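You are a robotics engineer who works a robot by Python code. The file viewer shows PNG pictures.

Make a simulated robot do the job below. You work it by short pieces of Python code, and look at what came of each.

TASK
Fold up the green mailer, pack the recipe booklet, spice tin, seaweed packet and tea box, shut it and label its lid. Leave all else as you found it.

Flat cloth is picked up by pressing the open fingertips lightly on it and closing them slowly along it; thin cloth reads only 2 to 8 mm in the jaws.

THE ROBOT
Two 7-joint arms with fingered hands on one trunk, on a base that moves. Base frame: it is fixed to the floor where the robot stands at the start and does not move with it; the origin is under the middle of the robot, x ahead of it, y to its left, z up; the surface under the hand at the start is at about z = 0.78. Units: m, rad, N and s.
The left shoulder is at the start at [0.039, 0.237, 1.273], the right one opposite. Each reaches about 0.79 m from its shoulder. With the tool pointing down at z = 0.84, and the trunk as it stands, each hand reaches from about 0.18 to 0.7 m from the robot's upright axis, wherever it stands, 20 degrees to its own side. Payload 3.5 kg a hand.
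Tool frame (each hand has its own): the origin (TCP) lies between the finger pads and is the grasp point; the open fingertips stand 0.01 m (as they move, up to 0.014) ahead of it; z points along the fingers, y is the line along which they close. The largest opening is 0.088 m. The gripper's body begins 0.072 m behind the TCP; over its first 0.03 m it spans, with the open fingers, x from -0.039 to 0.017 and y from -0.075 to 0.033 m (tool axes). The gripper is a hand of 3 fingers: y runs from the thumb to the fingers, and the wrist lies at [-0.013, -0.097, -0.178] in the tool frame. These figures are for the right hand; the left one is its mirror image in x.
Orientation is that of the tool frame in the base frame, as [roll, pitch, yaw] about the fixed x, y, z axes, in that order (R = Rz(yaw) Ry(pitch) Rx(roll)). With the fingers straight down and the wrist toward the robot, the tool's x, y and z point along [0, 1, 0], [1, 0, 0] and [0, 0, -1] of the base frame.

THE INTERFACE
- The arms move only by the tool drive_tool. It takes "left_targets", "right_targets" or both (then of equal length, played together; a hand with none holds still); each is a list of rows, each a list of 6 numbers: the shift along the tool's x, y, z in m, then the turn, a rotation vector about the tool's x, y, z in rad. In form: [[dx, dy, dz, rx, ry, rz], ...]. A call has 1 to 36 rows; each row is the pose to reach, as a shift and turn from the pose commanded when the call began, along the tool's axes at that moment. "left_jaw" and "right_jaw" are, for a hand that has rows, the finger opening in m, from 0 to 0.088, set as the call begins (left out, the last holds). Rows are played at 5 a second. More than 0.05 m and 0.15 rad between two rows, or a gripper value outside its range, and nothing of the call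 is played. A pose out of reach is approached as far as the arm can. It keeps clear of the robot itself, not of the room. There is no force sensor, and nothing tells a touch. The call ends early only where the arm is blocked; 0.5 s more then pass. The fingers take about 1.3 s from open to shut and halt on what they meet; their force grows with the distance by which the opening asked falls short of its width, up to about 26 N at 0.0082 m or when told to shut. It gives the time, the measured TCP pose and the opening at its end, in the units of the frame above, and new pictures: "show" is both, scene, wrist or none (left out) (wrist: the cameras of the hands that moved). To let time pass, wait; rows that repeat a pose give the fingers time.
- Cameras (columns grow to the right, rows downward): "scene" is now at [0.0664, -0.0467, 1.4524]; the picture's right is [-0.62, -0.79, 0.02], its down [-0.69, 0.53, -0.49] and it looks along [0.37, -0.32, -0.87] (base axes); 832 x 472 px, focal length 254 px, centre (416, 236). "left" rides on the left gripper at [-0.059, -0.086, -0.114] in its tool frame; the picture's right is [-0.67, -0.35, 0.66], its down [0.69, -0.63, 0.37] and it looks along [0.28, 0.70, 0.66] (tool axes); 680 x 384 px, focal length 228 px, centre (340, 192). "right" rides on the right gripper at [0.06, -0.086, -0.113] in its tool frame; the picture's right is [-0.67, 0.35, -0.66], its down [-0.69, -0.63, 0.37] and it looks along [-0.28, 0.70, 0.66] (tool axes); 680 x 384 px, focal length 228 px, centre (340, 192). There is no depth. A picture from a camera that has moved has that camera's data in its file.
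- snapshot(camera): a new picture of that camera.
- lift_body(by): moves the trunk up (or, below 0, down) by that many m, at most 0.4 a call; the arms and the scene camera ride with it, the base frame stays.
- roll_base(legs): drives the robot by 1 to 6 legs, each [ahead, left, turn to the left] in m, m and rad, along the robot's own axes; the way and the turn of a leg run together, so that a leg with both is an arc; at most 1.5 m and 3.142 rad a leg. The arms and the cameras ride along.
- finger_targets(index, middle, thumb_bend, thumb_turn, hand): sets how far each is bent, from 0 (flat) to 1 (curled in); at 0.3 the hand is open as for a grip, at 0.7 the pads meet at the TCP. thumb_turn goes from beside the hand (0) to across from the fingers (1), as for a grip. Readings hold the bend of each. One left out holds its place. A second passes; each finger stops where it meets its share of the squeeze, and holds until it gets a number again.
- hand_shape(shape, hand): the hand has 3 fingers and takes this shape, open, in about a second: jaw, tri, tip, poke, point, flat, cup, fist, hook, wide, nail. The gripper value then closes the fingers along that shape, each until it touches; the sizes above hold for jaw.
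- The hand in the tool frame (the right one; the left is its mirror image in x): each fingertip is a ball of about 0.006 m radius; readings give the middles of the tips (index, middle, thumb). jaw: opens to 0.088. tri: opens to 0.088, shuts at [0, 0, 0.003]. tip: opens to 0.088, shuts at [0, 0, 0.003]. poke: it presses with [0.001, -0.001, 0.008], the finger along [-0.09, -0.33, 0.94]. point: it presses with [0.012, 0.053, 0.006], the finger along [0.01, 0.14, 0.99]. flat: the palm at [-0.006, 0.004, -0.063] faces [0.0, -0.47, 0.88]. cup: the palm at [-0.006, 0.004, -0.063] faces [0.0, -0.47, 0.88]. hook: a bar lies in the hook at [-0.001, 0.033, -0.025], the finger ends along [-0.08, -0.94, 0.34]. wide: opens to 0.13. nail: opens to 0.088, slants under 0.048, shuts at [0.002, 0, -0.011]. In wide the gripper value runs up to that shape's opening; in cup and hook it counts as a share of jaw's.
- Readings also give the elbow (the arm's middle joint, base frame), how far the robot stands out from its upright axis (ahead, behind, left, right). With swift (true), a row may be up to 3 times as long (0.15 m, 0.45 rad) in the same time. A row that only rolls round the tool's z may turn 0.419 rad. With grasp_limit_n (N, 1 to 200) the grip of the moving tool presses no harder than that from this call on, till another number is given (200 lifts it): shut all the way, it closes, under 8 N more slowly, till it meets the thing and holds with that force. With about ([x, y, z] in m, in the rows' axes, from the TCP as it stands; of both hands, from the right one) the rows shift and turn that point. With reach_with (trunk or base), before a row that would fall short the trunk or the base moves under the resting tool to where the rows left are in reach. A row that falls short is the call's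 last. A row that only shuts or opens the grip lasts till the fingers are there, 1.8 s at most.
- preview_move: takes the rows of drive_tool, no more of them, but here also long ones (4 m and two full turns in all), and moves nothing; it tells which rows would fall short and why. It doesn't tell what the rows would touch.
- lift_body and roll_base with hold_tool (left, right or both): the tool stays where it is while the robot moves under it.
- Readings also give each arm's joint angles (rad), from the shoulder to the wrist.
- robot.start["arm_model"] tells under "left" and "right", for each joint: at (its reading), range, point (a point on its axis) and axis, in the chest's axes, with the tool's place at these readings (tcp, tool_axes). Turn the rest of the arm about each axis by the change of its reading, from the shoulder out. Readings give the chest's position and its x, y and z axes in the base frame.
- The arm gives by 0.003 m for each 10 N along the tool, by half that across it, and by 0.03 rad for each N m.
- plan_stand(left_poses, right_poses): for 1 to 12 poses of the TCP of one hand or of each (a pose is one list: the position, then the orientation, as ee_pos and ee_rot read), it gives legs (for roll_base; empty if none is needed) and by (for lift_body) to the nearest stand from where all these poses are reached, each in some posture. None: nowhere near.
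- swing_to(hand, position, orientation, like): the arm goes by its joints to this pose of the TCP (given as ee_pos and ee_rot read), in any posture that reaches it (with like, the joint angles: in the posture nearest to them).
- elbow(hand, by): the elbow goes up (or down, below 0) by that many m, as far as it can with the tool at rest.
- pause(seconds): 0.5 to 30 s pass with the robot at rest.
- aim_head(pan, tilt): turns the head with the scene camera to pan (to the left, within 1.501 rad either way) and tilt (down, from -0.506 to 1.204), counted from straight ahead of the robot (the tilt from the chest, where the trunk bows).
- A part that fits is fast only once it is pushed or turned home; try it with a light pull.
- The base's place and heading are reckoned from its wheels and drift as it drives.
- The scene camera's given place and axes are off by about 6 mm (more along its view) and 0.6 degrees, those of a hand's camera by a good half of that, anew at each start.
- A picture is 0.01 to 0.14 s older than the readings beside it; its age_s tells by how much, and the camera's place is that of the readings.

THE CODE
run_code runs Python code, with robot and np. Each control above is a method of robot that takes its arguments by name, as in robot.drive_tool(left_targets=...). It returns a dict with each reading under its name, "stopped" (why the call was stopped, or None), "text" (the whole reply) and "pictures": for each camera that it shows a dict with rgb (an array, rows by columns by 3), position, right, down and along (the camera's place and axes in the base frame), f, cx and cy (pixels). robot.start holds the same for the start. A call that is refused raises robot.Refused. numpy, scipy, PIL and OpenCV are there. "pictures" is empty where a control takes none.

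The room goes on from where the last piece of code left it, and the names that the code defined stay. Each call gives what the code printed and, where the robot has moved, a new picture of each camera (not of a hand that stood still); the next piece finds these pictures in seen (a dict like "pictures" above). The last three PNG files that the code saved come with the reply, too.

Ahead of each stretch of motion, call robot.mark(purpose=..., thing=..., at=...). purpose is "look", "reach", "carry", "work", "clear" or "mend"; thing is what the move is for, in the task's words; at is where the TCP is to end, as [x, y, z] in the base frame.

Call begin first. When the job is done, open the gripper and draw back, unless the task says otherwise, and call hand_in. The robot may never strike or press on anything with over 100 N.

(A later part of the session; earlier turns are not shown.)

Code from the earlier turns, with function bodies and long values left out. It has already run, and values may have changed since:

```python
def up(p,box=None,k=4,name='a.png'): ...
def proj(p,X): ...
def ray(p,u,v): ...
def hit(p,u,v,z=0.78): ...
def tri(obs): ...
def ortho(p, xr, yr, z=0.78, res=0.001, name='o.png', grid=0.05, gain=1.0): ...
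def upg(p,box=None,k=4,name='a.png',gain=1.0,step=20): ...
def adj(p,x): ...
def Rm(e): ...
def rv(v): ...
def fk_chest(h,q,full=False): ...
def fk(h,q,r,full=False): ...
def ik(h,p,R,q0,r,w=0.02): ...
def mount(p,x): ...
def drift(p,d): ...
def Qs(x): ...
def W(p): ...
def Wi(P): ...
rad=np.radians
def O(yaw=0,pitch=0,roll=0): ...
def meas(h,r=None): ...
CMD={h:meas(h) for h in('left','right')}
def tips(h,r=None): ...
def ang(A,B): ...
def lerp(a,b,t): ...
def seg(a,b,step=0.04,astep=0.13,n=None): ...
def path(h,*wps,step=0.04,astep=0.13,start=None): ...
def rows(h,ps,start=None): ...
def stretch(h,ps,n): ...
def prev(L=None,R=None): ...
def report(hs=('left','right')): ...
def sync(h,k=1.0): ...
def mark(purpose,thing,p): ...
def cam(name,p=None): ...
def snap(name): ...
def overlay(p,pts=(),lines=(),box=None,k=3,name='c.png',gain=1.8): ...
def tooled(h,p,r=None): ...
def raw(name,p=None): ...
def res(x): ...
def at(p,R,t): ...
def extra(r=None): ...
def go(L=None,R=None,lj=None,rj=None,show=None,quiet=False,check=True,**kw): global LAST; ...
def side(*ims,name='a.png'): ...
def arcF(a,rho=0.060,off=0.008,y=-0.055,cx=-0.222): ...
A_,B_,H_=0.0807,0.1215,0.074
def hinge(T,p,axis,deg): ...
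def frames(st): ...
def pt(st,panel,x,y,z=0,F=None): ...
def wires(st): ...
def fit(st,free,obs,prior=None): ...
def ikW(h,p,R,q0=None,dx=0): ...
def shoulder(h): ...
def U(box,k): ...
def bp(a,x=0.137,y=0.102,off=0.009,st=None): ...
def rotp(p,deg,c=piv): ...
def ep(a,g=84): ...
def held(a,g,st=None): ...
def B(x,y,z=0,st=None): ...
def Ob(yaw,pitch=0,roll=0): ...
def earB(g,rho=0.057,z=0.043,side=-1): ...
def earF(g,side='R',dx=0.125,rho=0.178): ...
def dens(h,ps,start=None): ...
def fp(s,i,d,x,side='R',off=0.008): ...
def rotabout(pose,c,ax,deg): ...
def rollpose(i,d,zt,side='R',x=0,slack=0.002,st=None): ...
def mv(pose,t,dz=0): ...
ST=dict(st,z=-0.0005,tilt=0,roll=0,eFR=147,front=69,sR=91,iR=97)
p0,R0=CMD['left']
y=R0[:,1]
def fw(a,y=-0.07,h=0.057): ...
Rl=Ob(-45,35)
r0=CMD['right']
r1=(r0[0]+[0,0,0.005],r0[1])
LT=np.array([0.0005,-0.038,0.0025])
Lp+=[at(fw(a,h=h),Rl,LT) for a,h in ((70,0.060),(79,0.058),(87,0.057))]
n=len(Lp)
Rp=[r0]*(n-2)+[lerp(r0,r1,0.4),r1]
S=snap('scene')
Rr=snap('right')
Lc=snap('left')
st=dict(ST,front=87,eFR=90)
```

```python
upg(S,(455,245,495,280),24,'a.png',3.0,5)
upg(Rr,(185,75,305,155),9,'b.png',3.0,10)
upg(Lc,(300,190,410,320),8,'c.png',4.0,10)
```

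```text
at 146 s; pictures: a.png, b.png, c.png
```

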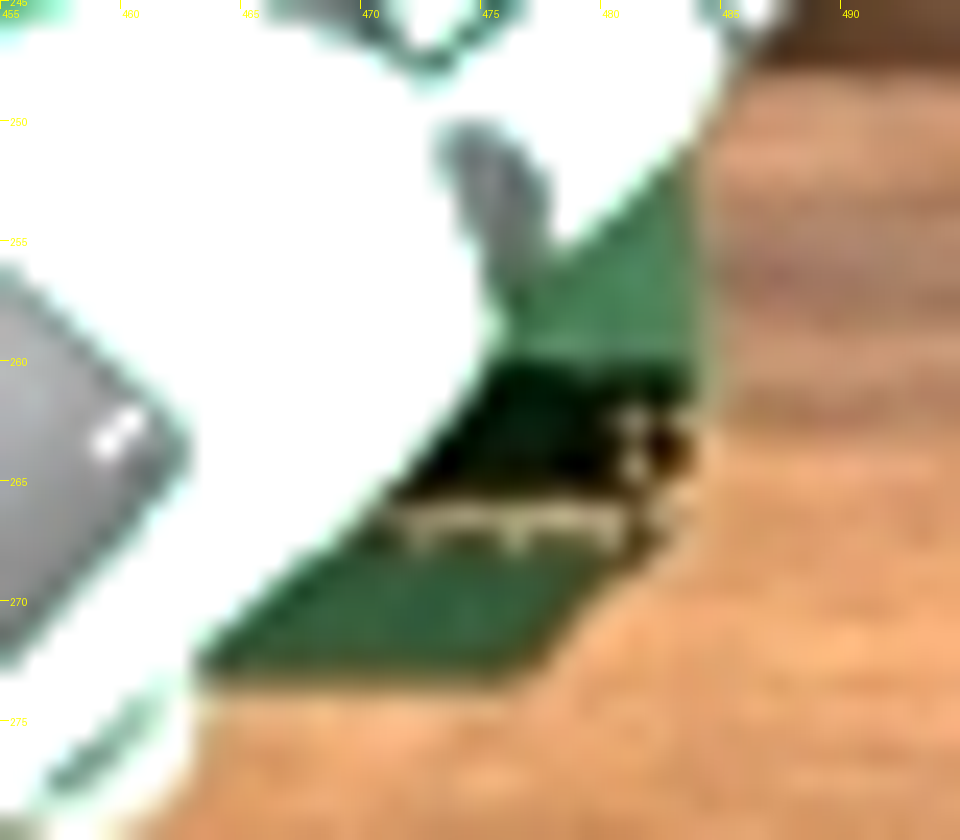

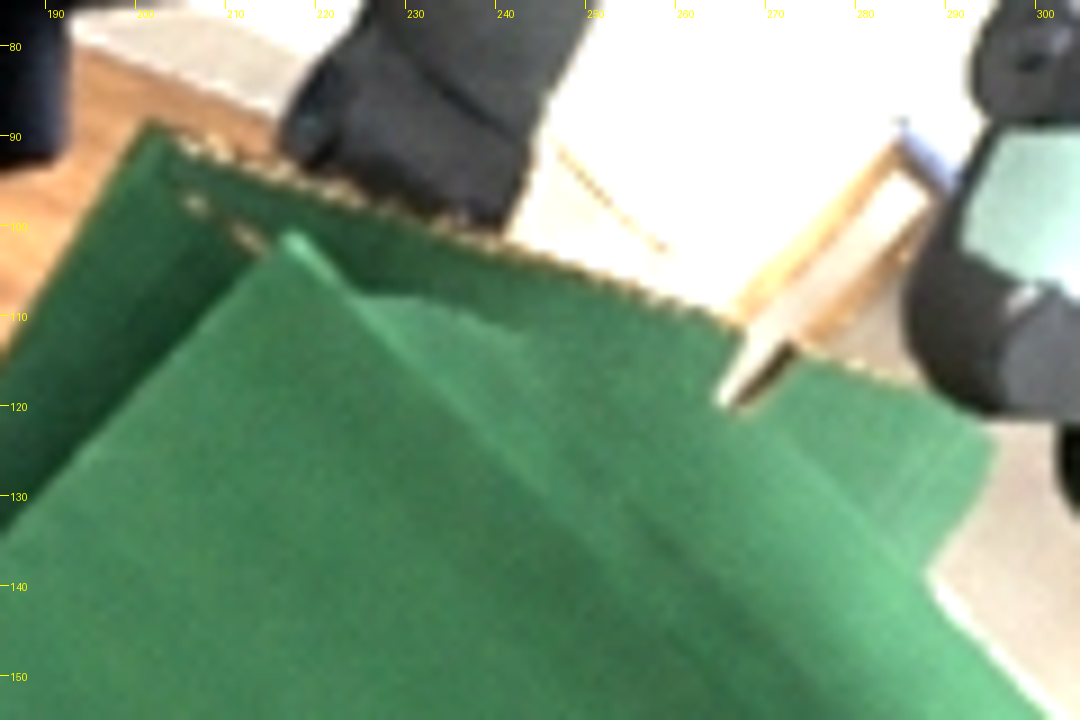

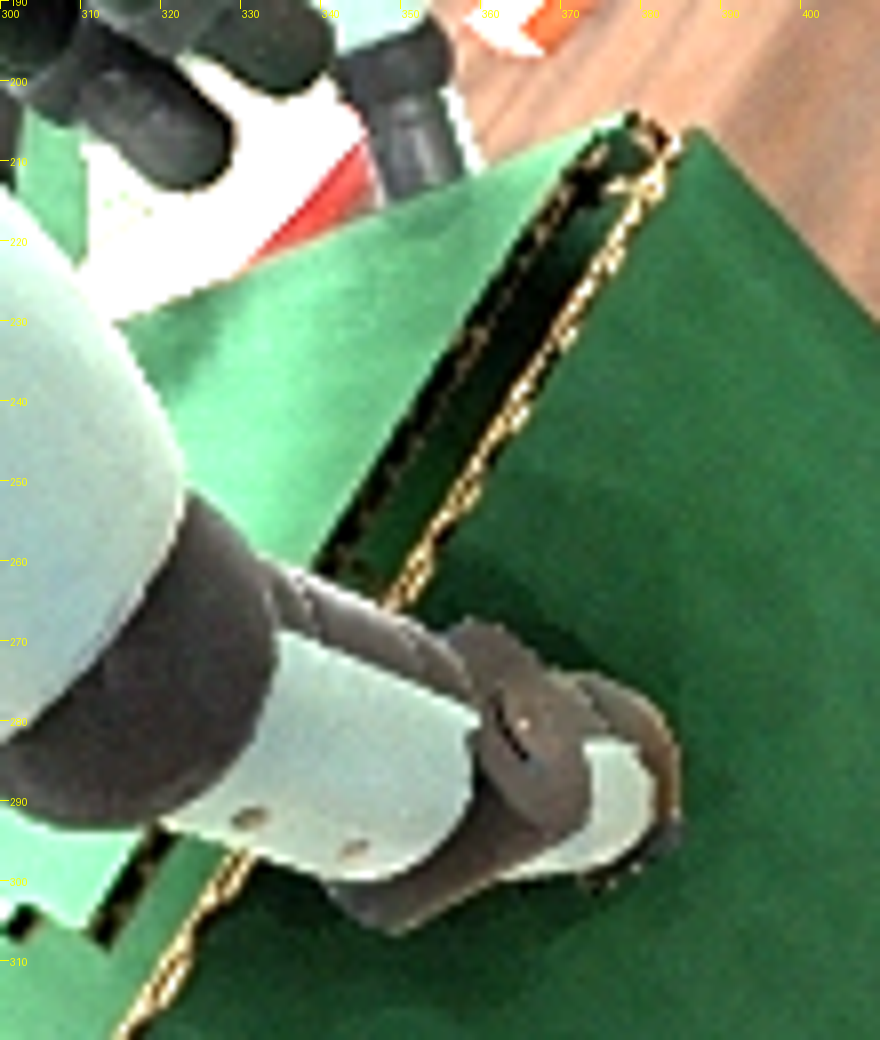

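```python
ST.update(front=85,eFR=90,y=ST['y']-0.001,x=ST['x']+0.001)
ps=[rollpose(i,d,zt,x=0.011,slack=sl) for i,d,zt,sl in [(120,0.041,0.036,0.002),(135,0.04,0.035,0.002),(150,0.04,0.034,0.001)]]
print([round(w,4) for _,w in ps])
Rp=dens('right',[(p,rv([0,0,rad(a)])@R) for ((p,R),_),a in zip(ps,(3.5,2,1))]); print(len(Rp))
for p,R in Rp: print(np.round(p,4),np.round(R[:,2],2))
l0=CMD['left']; Lp=[(l0[0]+[0.002,0,0],l0[1])]*len(Rp)
mark('work','green mailer: right side wall',Rp[-1][0])
go(L=Lp,R=Rp,rj=round(ps[-1][1],4))
S=snap('scene'); Rr=snap('right'); Lc=snap('left')
st=dict(ST,sR=90,iR=145)
overlay(S,list(tips('right')),wires(st),(380,170,560,310),6,'a.png',1.8)
overlay(Rr,list(tips('right')),wires(st),(60,20,520,384),2.6,'b.png',1.8)
```

```text
[np.float64(0.0509), np.float64(0.0424), np.float64(0.0325)]
3
[-0.1801 -0.1212  0.052 ] [-0.03  0.47 -0.88]
[-0.1801 -0.1236  0.0466] [-0.02  0.38 -0.93]
[-0.1801 -0.1262  0.0418] [-0.01  0.28 -0.96]
NOTE ["left joints allow a turn about the tool's z of: [3.142, -1.222]", "right joints allow a turn about the tool's z of: [1.745, -3.665]"]
t 148.0
left tcp [-0.2606 -0.1063  0.0802] err mm [-1.3  0.3  0.4] rot [-0.3 -0.1 -0.4] open 0.0639 wide [0.41, 0.41, 0.41, 0.99]
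   tipsW [[-0.2405, -0.1331, 0.099], [-0.2311, -0.1227, 0.0997], [-0.282, -0.0844, 0.0551]] tool [[-0.0049, 0.0379, 0.0038], [0.0091, 0.0378, 0.0028], [0.0005, -0.0395, 0.0028]] q [1.272, 0.368, -1.838, 2.147, 0.07, -1.611, 2.248]
right tcp [-0.181  -0.1269  0.0539] err mm [-0.9 -0.6 12.1] rot [ 3.2 -0.6 -0.1] open 0.0616 jaw [0.36, 0.34, 0.45, 0.99]
   tipsW [[-0.187, -0.085, 0.0664], [-0.1737, -0.0832, 0.0672], [-0.1802, -0.1535, 0.0414]] tool [[0.0048, 0.0438, 0.0023], [-0.0086, 0.0454, 0.0022], [0.0, -0.0293, 0.0028]] q [0.335, 0.428, -0.105, 1.81, 2.004, -1.876, -0.524]
at 148 s; pictures: scene, right, a.png, b.png
```

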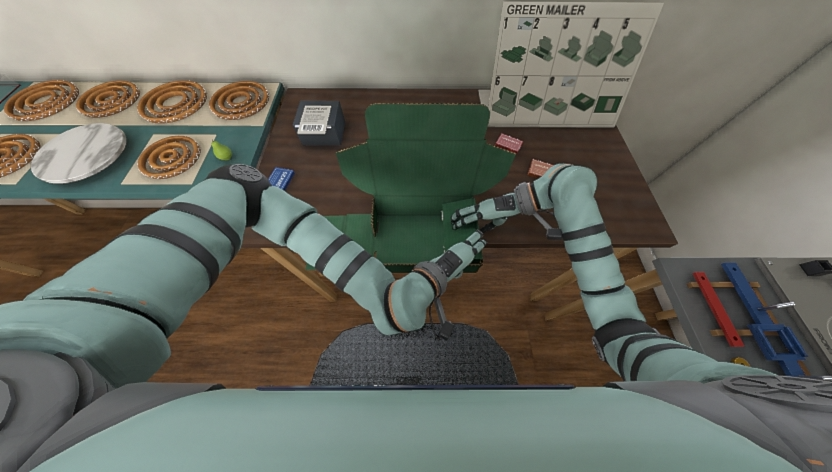

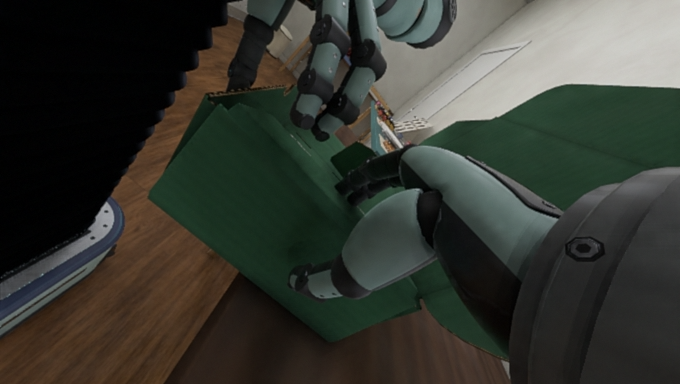

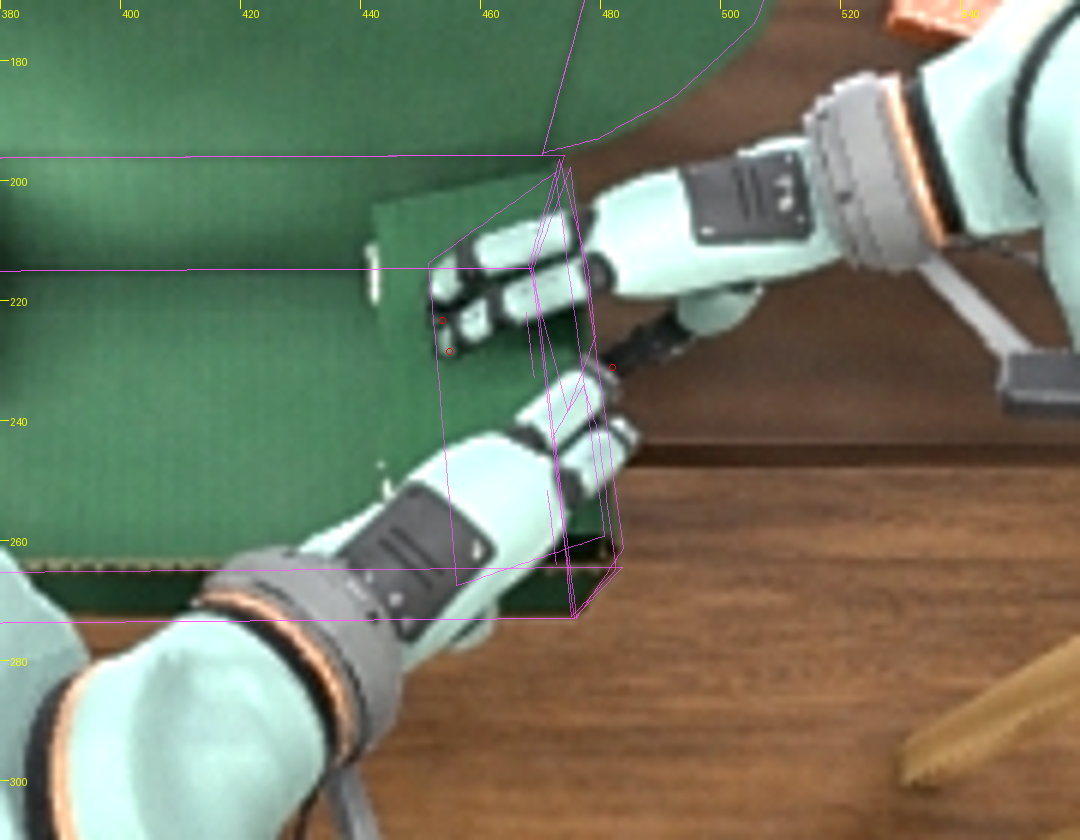

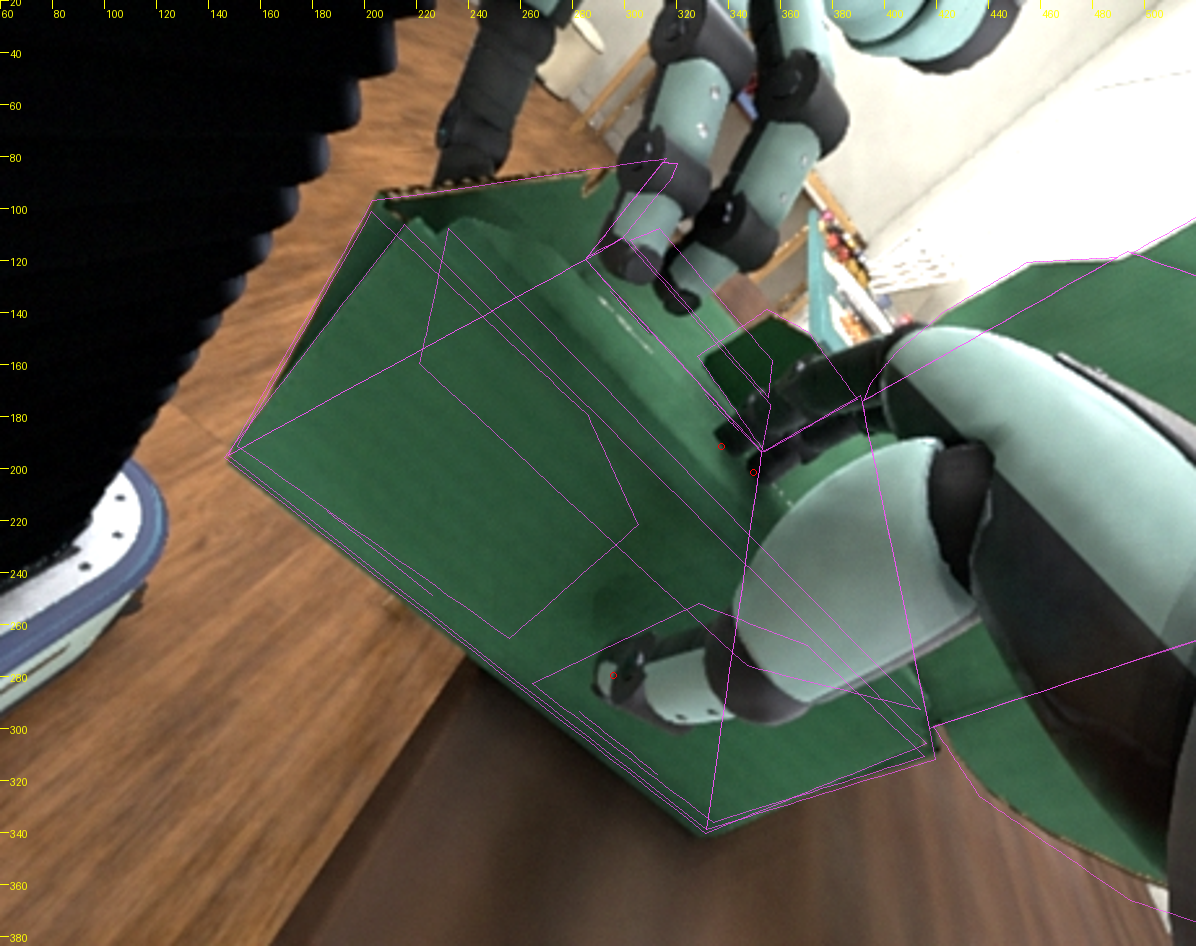

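```python
upg(Lc,(280,190,410,330),7,'c.png',4.0,10)
upg(Rr,(185,70,305,160),9,'b.png',3.0,10)
side(upg(S,(460,245,495,280),16,None,3.0,5),upg(S,(455,185,490,220),16,None,3.0,5),name='a.png')
```

```text
at 148 s; pictures: c.png, b.png, a.png
```

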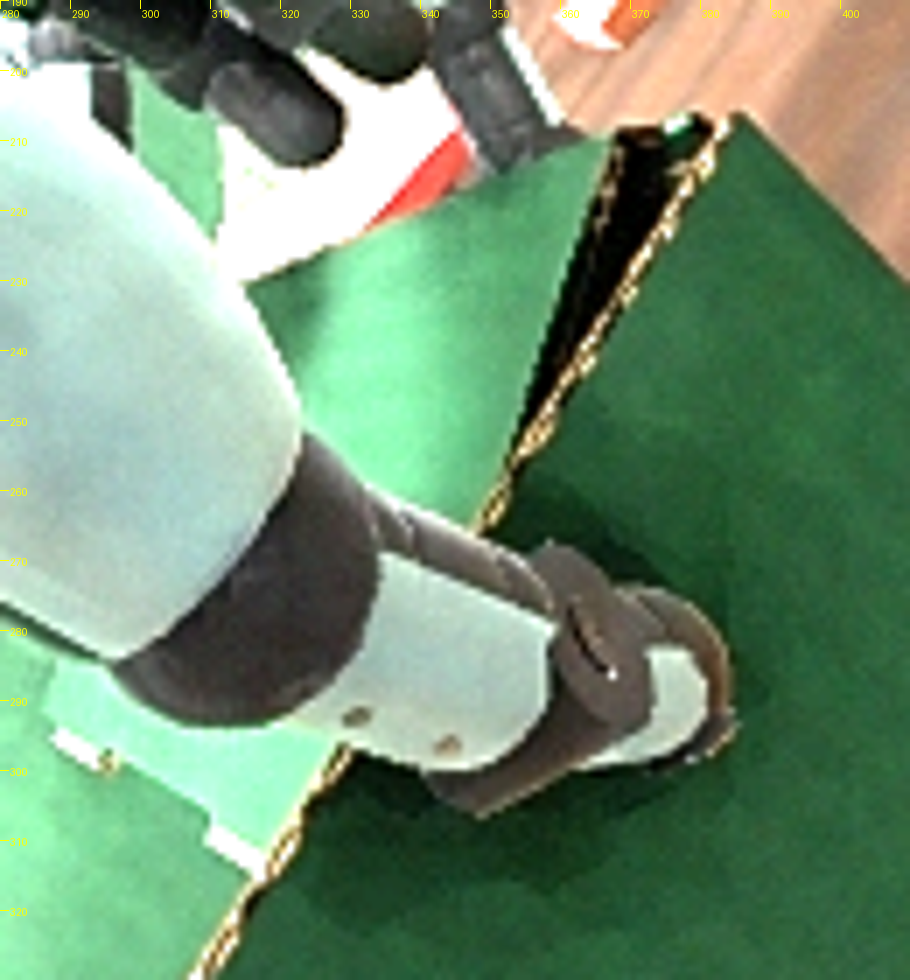

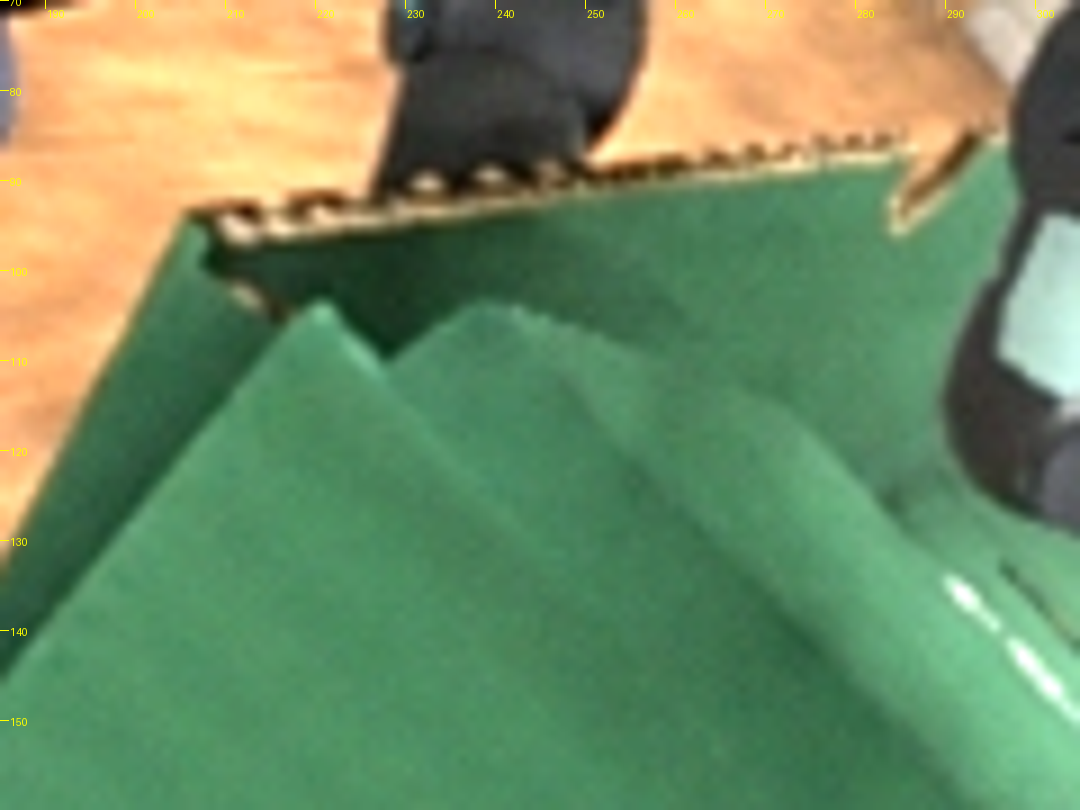

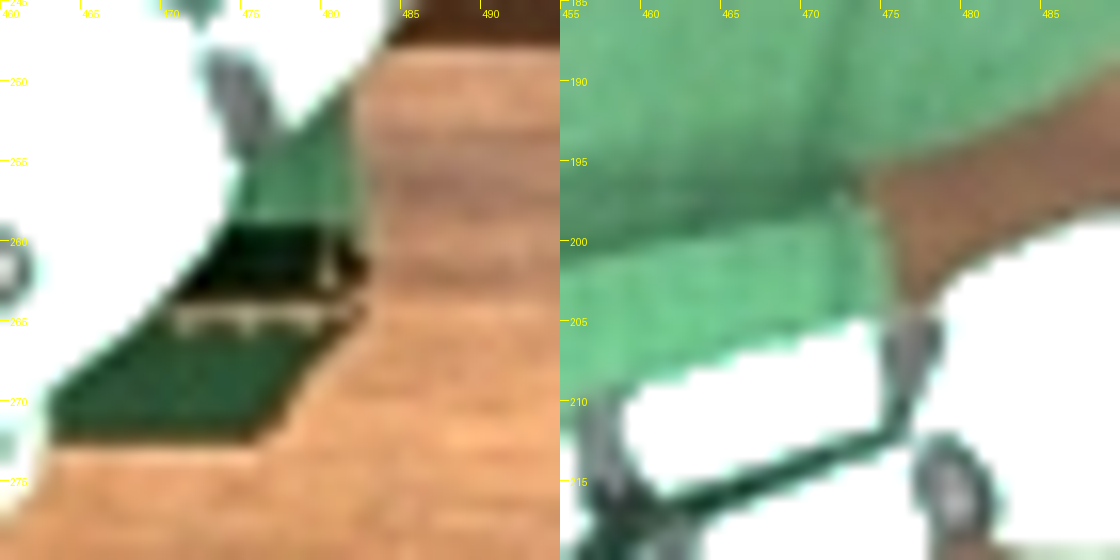

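```python
def frames(st):
    T0=(rv([0,0,rad(st['yaw'])])@rv([0,rad(st['tilt']),0])@rv([rad(st['roll']),0,0]),np.array([st['x'],st['y'],st['z']]))
    F={'base':T0}
    F['front']=hinge(T0,(-A_,0,0),(0,1,0),st['front']); F['back']=hinge(T0,(A_,0,0),(0,-1,0),st['back'])
    F['lid']=hinge(F['back'],(A_+H_,0,0),(0,-1,0),st['lid']); F['tuck']=hinge(F['lid'],(0.308,0,0),(0,-1,0),st['tuck'])
    for n,g in(('L',1),('R',-1)):
        k=st.get('k'+n,0)
        F['d'+n]=hinge(F['lid'],(0,g*0.1125,0),(g,0,0),st['d'+n])
        F['eF'+n]=hinge(F['front'],(0,g*0.120,0),(g,0,0),st['eF'+n]); F['eB'+n]=hinge(F['back'],(0,g*0.120,0),(g,0,0),st['eB'+n])
        F['s'+n]=hinge(T0,(0,g*0.1225,0),(g,0,0),st['s'+n]); F['t'+n]=hinge(F['s'+n],(0,g*0.198,0),(g,0,0),st['i'+n]/2+k); F['i'+n]=hinge(F['t'+n],(0,g*0.205,0),(g,0,0),st['i'+n]/2-k)
    return F
uS=U((380,170,560,310),6); uR=U((60,20,520,384),2.6)
obs=[(Rr,uR(226,460),'sR',-0.0807,-0.1225),(Rr,uR(706,836),'sR',0.0807,-0.1225),(Rr,np.array([221,103.5]),'sR',-0.0807,-0.198),(Rr,np.array([238,103.5]),'iR',-0.077,-0.205),(Rr,np.array([205,94]),'front',-0.1547,-0.1215),
 (Lc,np.array([368,208.5]),'iR',-0.077,-0.205),(Lc,np.array([286,291]),'iR',0.073,-0.279),(Lc,np.array([385,206]),'front',-0.1547,-0.1215),(S,uS(373,207),'iR',0.073,-0.279),
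 (S,np.array([337.3,153.5]),'dL',0.278,0.178),(S,np.array([515.5,153]),'dR',0.278,-0.178),(S,np.array([477,272.6]),'front',-0.0807,-0.1215)]
st=fit(dict(ST,iR=112,kR=0),['x','y','z','yaw','roll','sR','iR','kR','back','front'],obs)
overlay(S,list(tips('right')),wires(st),(320,90,540,290),5,'a.png',1.8)
overlay(Rr,list(tips('right')),wires(st),(140,70,460,370),3.6,'b.png',2.5)
upg(Rr,(380,240,460,330),10,'c.png',4.0,10)
```

```text
{'x': -0.1883, 'y': -0.0166, 'z': -0.0006, 'yaw': -0.2701, 'roll': -0.5499, 'sR': 91.2195, 'iR': 104.6748, 'kR': -1.8708, 'back': 84.2751, 'front': 84.552} res [ 0.5 -2.   0.7  1.3 -0.7  0.8  0.1 -0.4  0.1  0.7 -0.4  0.2 -0.1  0.5  1.1 -1.2  0.1 -0.4 -1.   0.2 -0.7 -0.3 -1.3  0.3]
at 148 s; pictures: a.png, b.png, c.png
```

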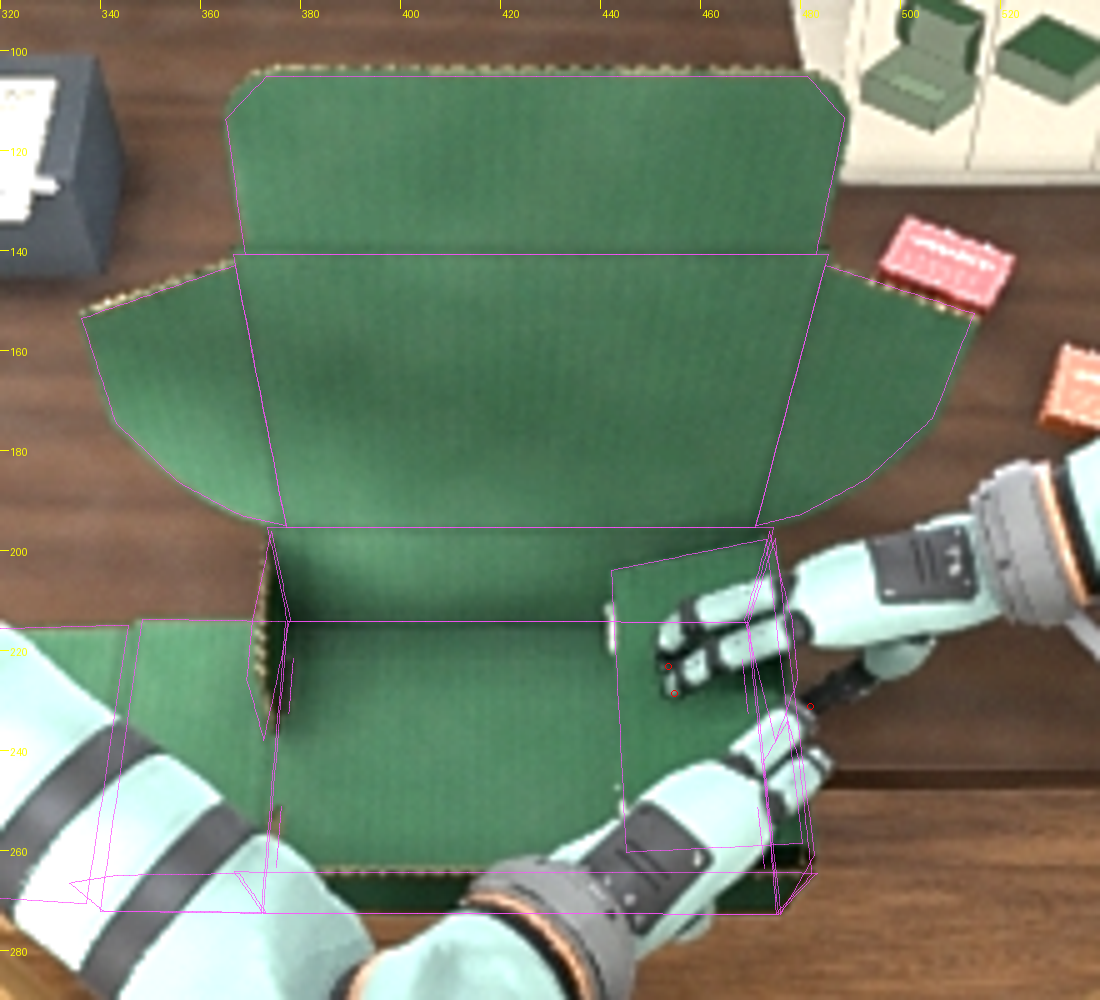

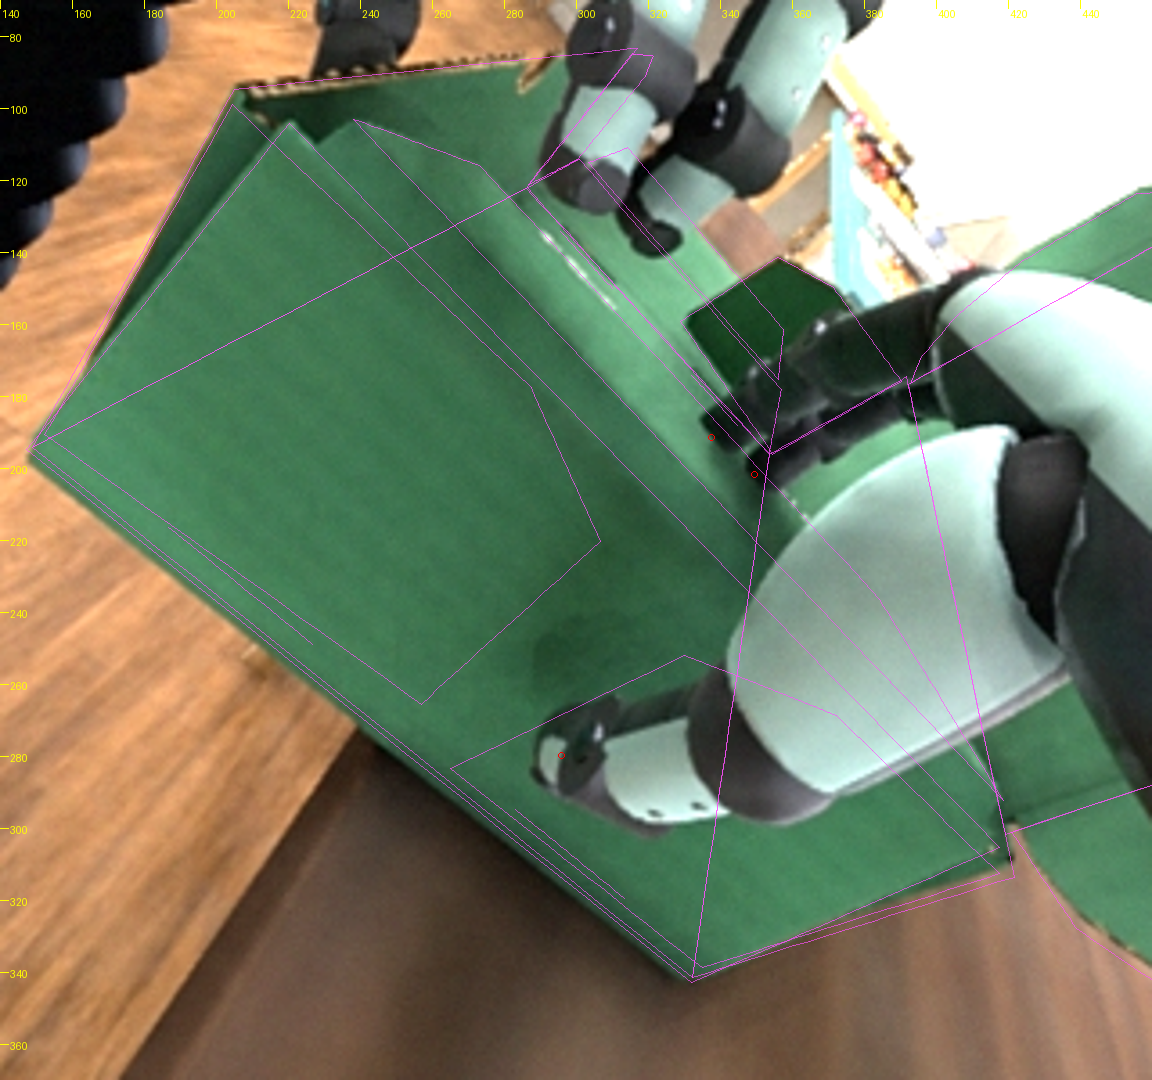

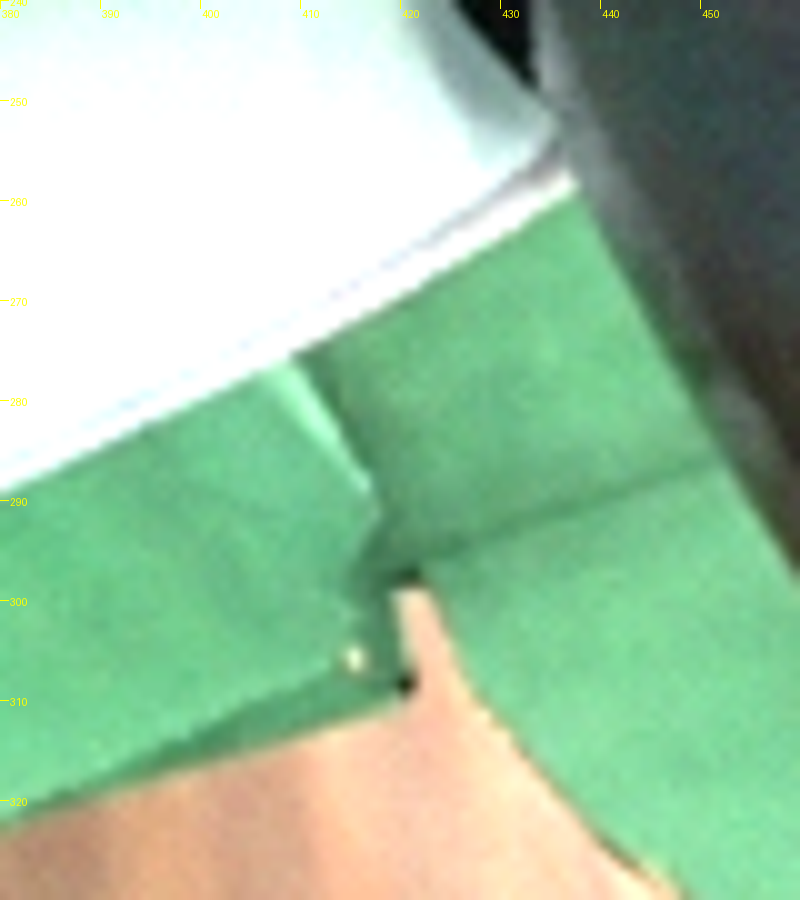

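```python
for g in (88,105,120,135):
    s_=dict(st,eBR=g); a=proj(Rr,pt(s_,'eBR',0.152,-0.12)); b=proj(Rr,pt(s_,'eBR',0.1515,-0.132)); c_=proj(Rr,pt(s_,'eBR',0.149,-0.172))
    print(g,np.round(a,1),np.round(b-a,1),np.round(c_-a,1))
ims=[np.asarray(robot.snapshot(camera='right')['pictures']['right']['rgb']).astype(float) for _ in range(6)]
m=dict(Rr,rgb=np.mean(ims,0))
upg(m,(395,280,435,325),22,'c.png',4.0,5)
ims=[np.asarray(robot.snapshot(camera='left')['pictures']['left']['rgb']).astype(float) for _ in range(6)]
m=dict(Lc,rgb=np.mean(ims,0))
upg(m,(335,195,395,270),13,'b.png',9.0,10)
ims=[np.asarray(robot.snapshot(camera='scene')['pictures']['scene']['rgb']).astype(float) for _ in range(6)]
m=dict(S,rgb=np.mean(ims,0))
upg(m,(430,185,490,230),18,'a.png',2.5,5)
```

```text
88 [417.6 312.8] [ -9.3 -10.2] [-45.4 -47.8]
105 [417.6 312.8] [ -9.8 -14.5] [-44.1 -63. ]
120 [417.6 312.8] [ -9.6 -17. ] [-40.4 -69.7]
135 [417.6 312.8] [ -8.7 -18.4] [-35.1 -71.3]
at 151 s; pictures: c.png, b.png, a.png
```

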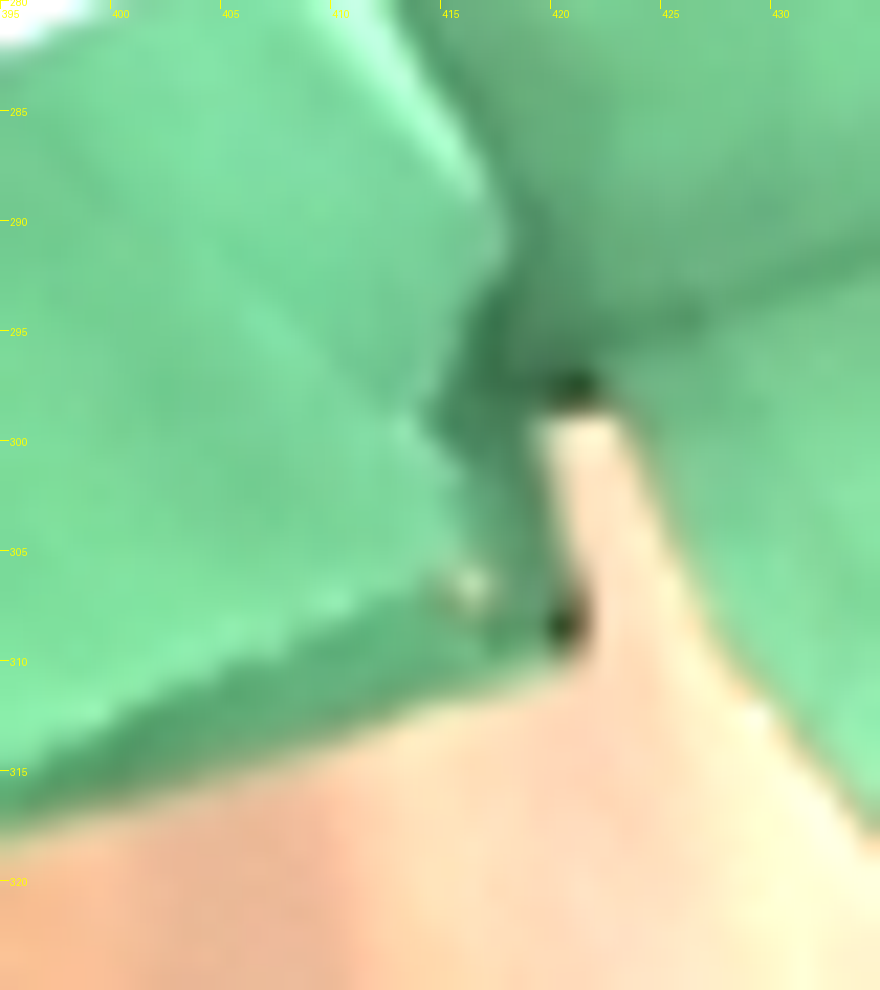

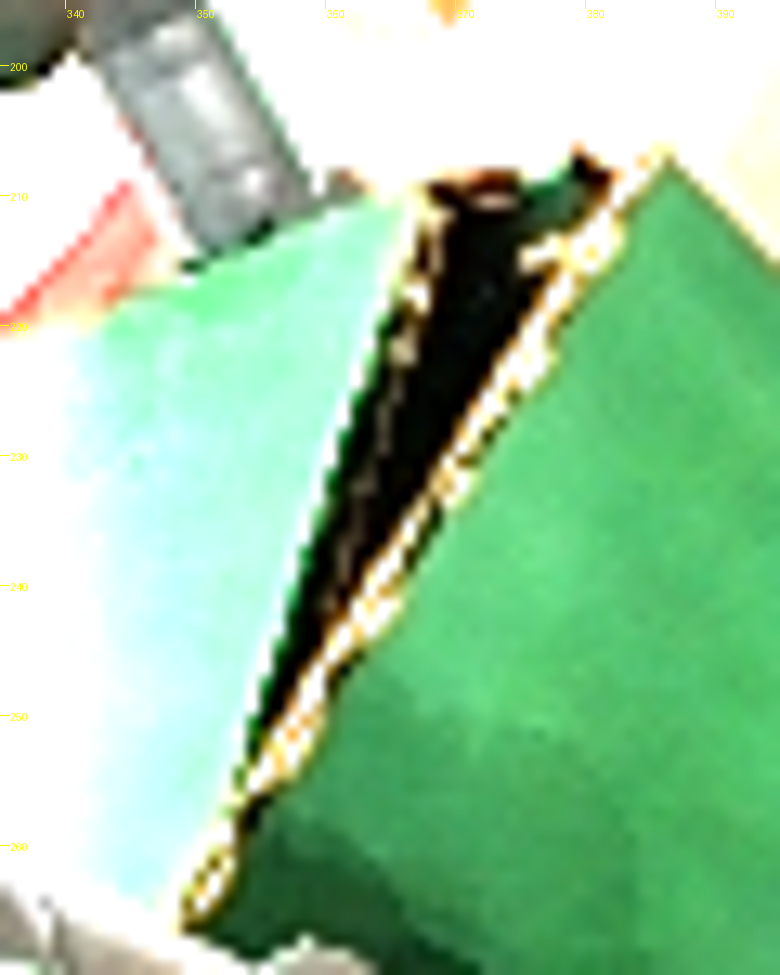

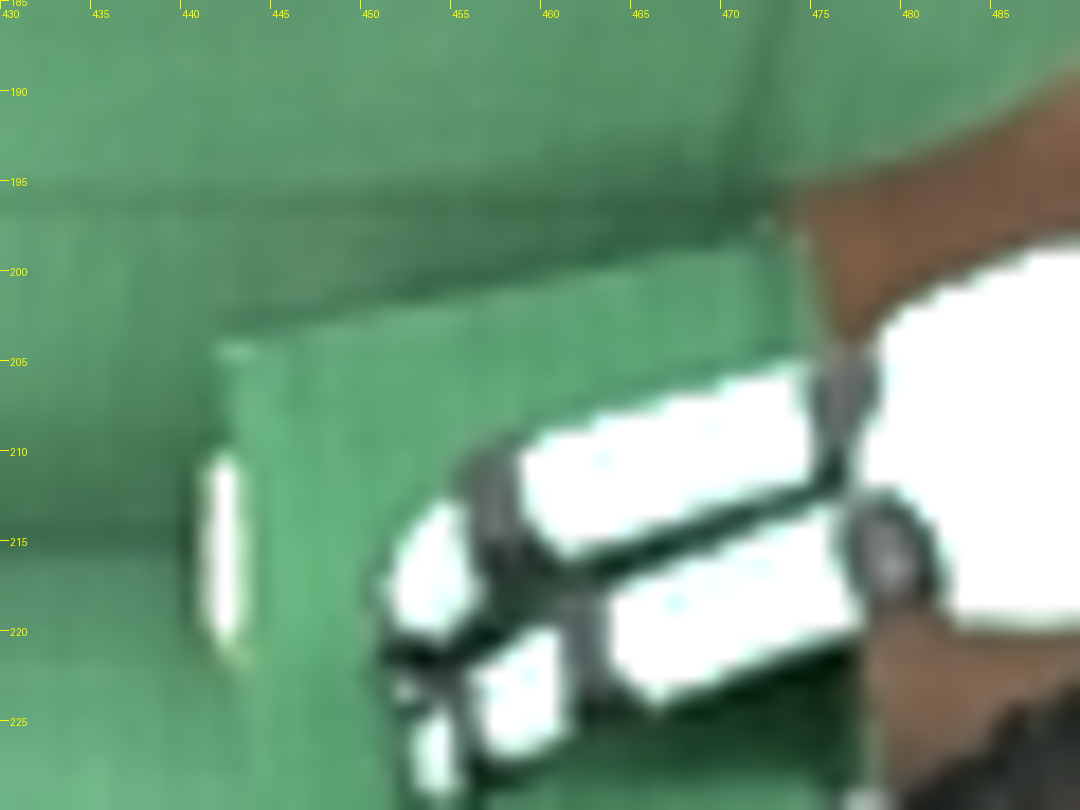

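```python
ST=dict(st,roll=0,kR=0)
l0=CMD['left']; Lp=[(l0[0]+[0.0025,0,0],l0[1]),(l0[0]+[0.005,0,0],l0[1])]
mark('mend','green mailer: front wall',Lp[-1][0])
go(L=Lp); report(['right'])
S=snap('scene'); Rr=snap('right'); Lc=snap('left')
overlay(S,list(tips('right')),wires(ST),(320,90,540,290),5,'a.png',1.8)
overlay(Rr,list(tips('right')),wires(ST),(140,70,460,370),3.6,'b.png',2.5)
```

```text
NOTE ["left joints allow a turn about the tool's z of: [1.745, -1.222]"]
t 152.2
left tcp [-0.2557 -0.1046  0.0807] err mm [-1.4  2.   0.9] rot [-0.2  0.  -0.1] open 0.0646 wide [0.41, 0.41, 0.41, 0.98]
   tipsW [[-0.2354, -0.1314, 0.0994], [-0.2261, -0.1209, 0.1001], [-0.2805, -0.0831, 0.0548]] tool [[-0.0049, 0.0379, 0.0038], [0.0091, 0.0378, 0.0028], [-0.002, -0.0417, 0.0023]] q [1.279, 0.379, -1.834, 2.143, 0.07, -1.593, 2.248]
right tcp [-0.1811 -0.1268  0.0537] err mm [-1.1 -0.5 11.9] rot [ 3.  -0.6 -0.1] open 0.0616 jaw [0.36, 0.34, 0.45, 0.99]
   tipsW [[-0.1871, -0.0848, 0.0661], [-0.1737, -0.0831, 0.0669], [-0.1804, -0.1534, 0.0413]] tool [[0.0048, 0.0438, 0.0023], [-0.0086, 0.0454, 0.0022], [0.0, -0.0293, 0.0028]] q [0.335, 0.428, -0.106, 1.81, 2.0, -1.874, -0.522]
at 152 s; pictures: scene, left, a.png, b.png
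```

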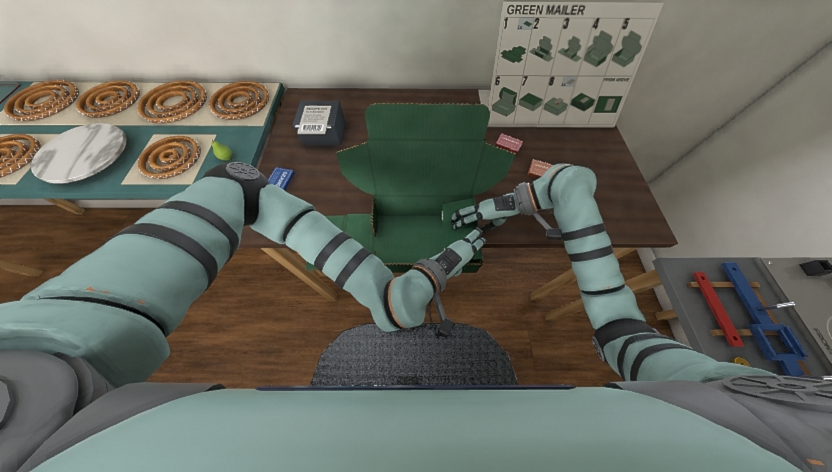

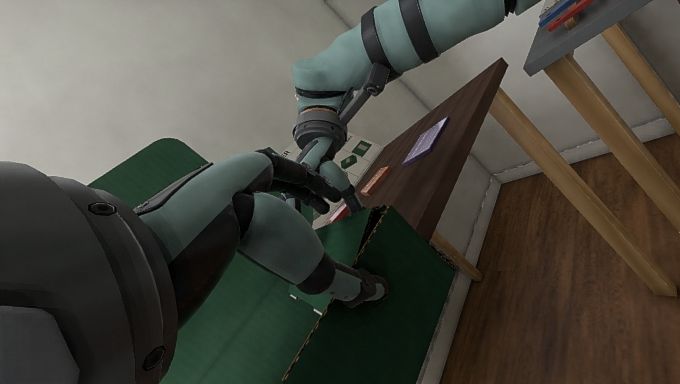

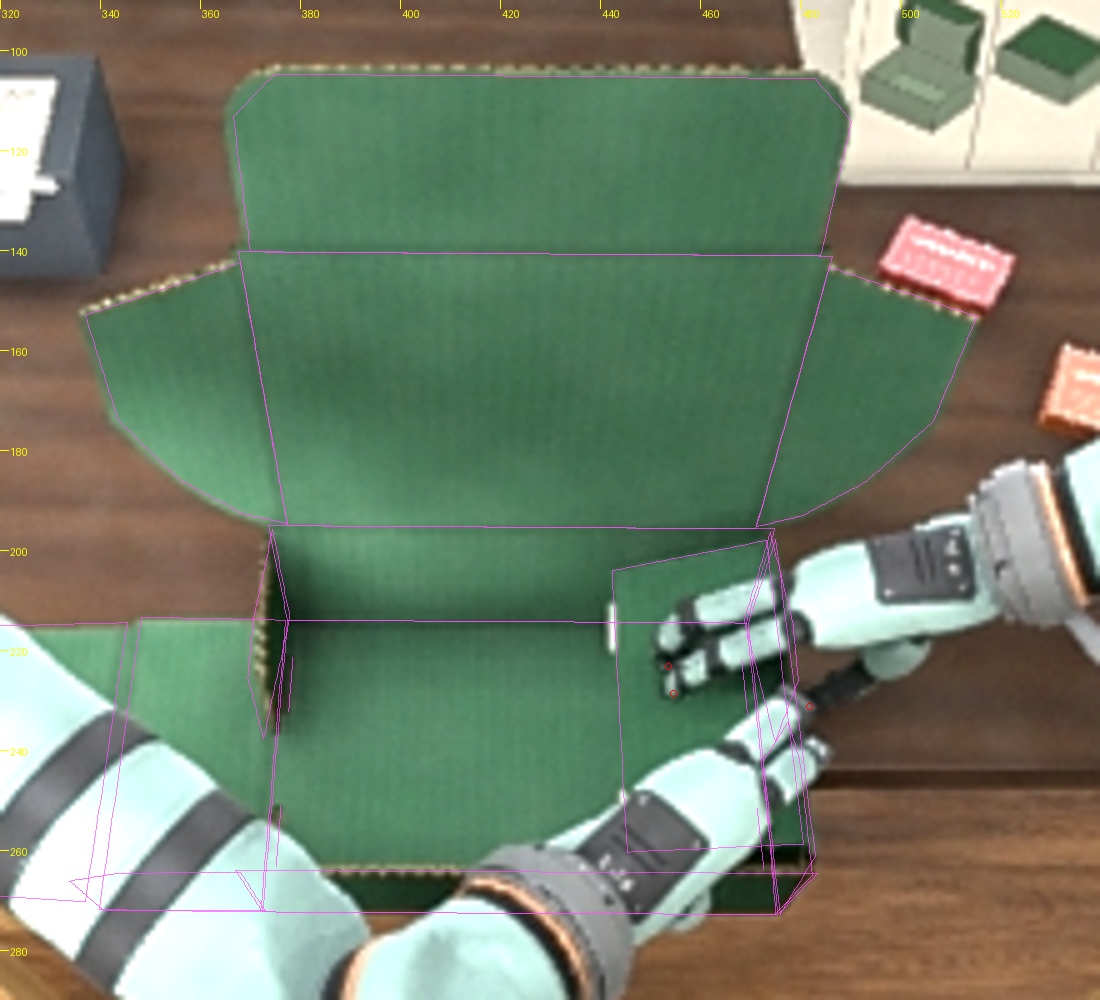

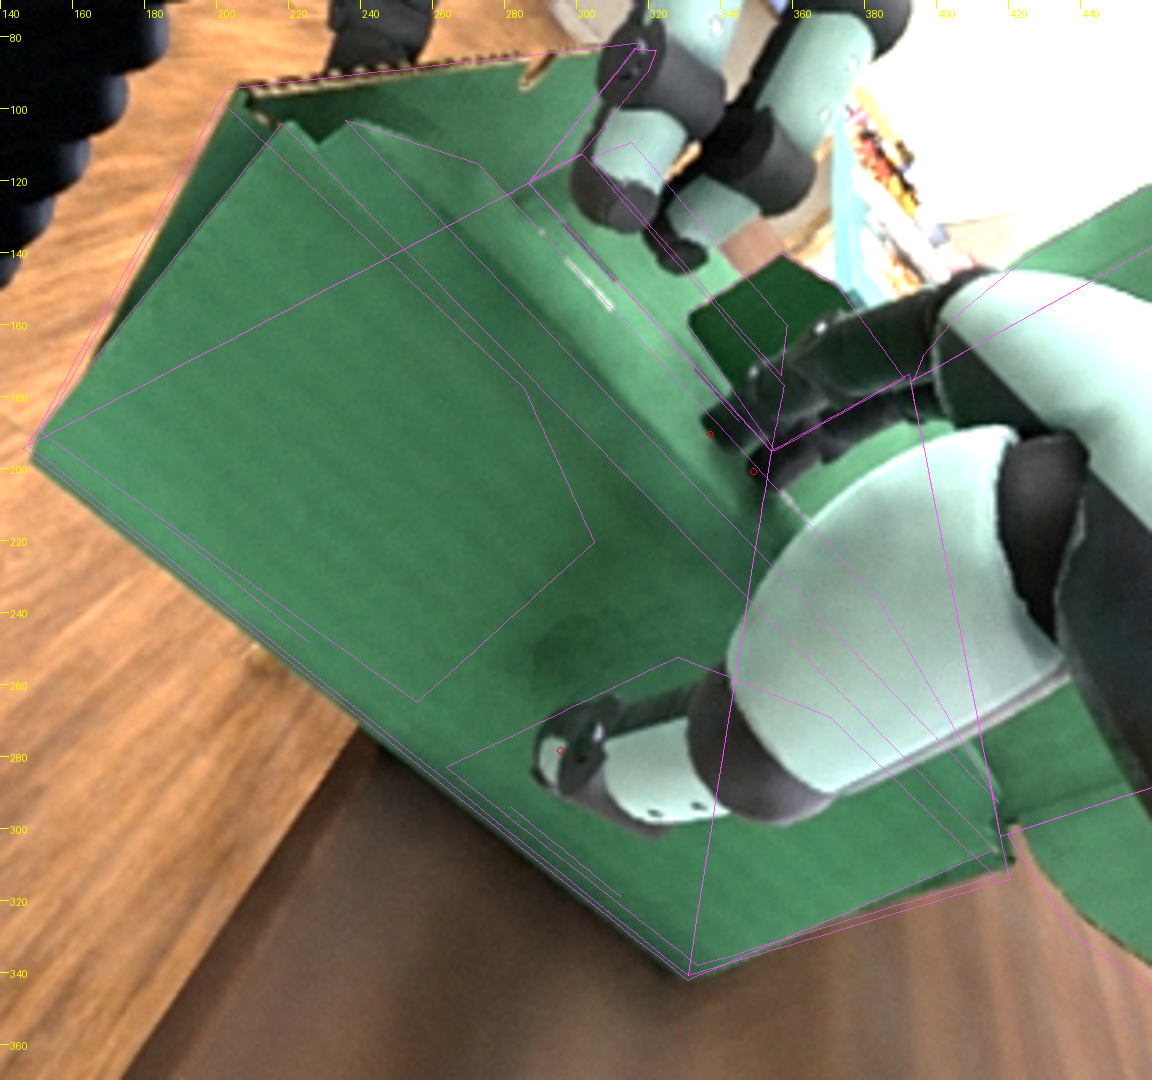

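```python
def tipose(F,T,yaw=90,side='R'):
    sg=1 if side=='L' else -1
    v=F-T; D=np.linalg.norm(v); R=Ob(-sg*yaw,np.degrees(np.arcsin(v[2]/D)))
    return ((F+T)/2-R@np.array([0.002*sg,0,0.002]),R),round(float(D-0.012),4)
F=fp(86,97,0.046,0.008)-[0,0,0.003]; T=B(0.008,-0.1225-0.016,0.056)
ps,w=tipose(F,T); print(F,T,ps[0],w,CMD['right'][0])
Rp=[lerp(CMD['right'],ps,t) for t in (0.5,1,1)]
mark('mend','green mailer: right side wall',Rp[-1][0])
go(R=Rp,rj=w); report(['left'])
S=snap('scene'); Rr=snap('right'); Lc=snap('left')
st=dict(ST,sR=88,iR=95)
overlay(S,list(tips('right')),wires(st),(320,90,540,290),5,'a.png',1.8)
overlay(Rr,list(tips('right')),wires(st),(140,70,460,370),3.6,'b.png',2.5)
side(upg(S,(460,245,495,280),16,None,3.0,5),upg(Lc,(335,195,405,270),8,None,7.0,10),name='c.png')
```

```text
[-0.1807 -0.0931  0.0823] [-0.181  -0.1551  0.0554] [-0.1828 -0.1249  0.0707] 0.0556 [-0.1801 -0.1262  0.0418]
NOTE ["right joints allow a turn about the tool's z of: [1.92, -3.665]"]
t 154.1
right tcp [-0.1832 -0.1238  0.0703] err mm [-0.4  1.1 -0.4] rot [ 0.1 -0.2 -0.1] open 0.049 jaw [0.47, 0.45, 0.5, 1.0]
   tipsW [[-0.1878, -0.0933, 0.0789], [-0.1735, -0.0922, 0.0801], [-0.1837, -0.1491, 0.0574]] tool [[0.0048, 0.0314, 0.0043], [-0.0095, 0.0329, 0.0037], [0.0004, -0.0284, 0.0017]] q [0.305, 0.412, -0.059, 1.854, 2.046, -1.869, -0.499]
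left tcp [-0.2541 -0.1059  0.0809] err mm [0.2 0.7 1.1] rot [-0.2 -0.1 -0.1] open 0.0648 wide [0.41, 0.41, 0.4, 0.98]
   tipsW [[-0.2339, -0.1326, 0.0996], [-0.2246, -0.1222, 0.1004], [-0.277, -0.0854, 0.0556]] tool [[-0.0049, 0.0379, 0.0038], [0.0091, 0.0378, 0.0028], [-0.0015, -0.0396, 0.003]] q [1.292, 0.372, -1.847, 2.143, 0.075, -1.606, 2.264]
at 154 s; pictures: scene, right, a.png, b.png, c.png
```

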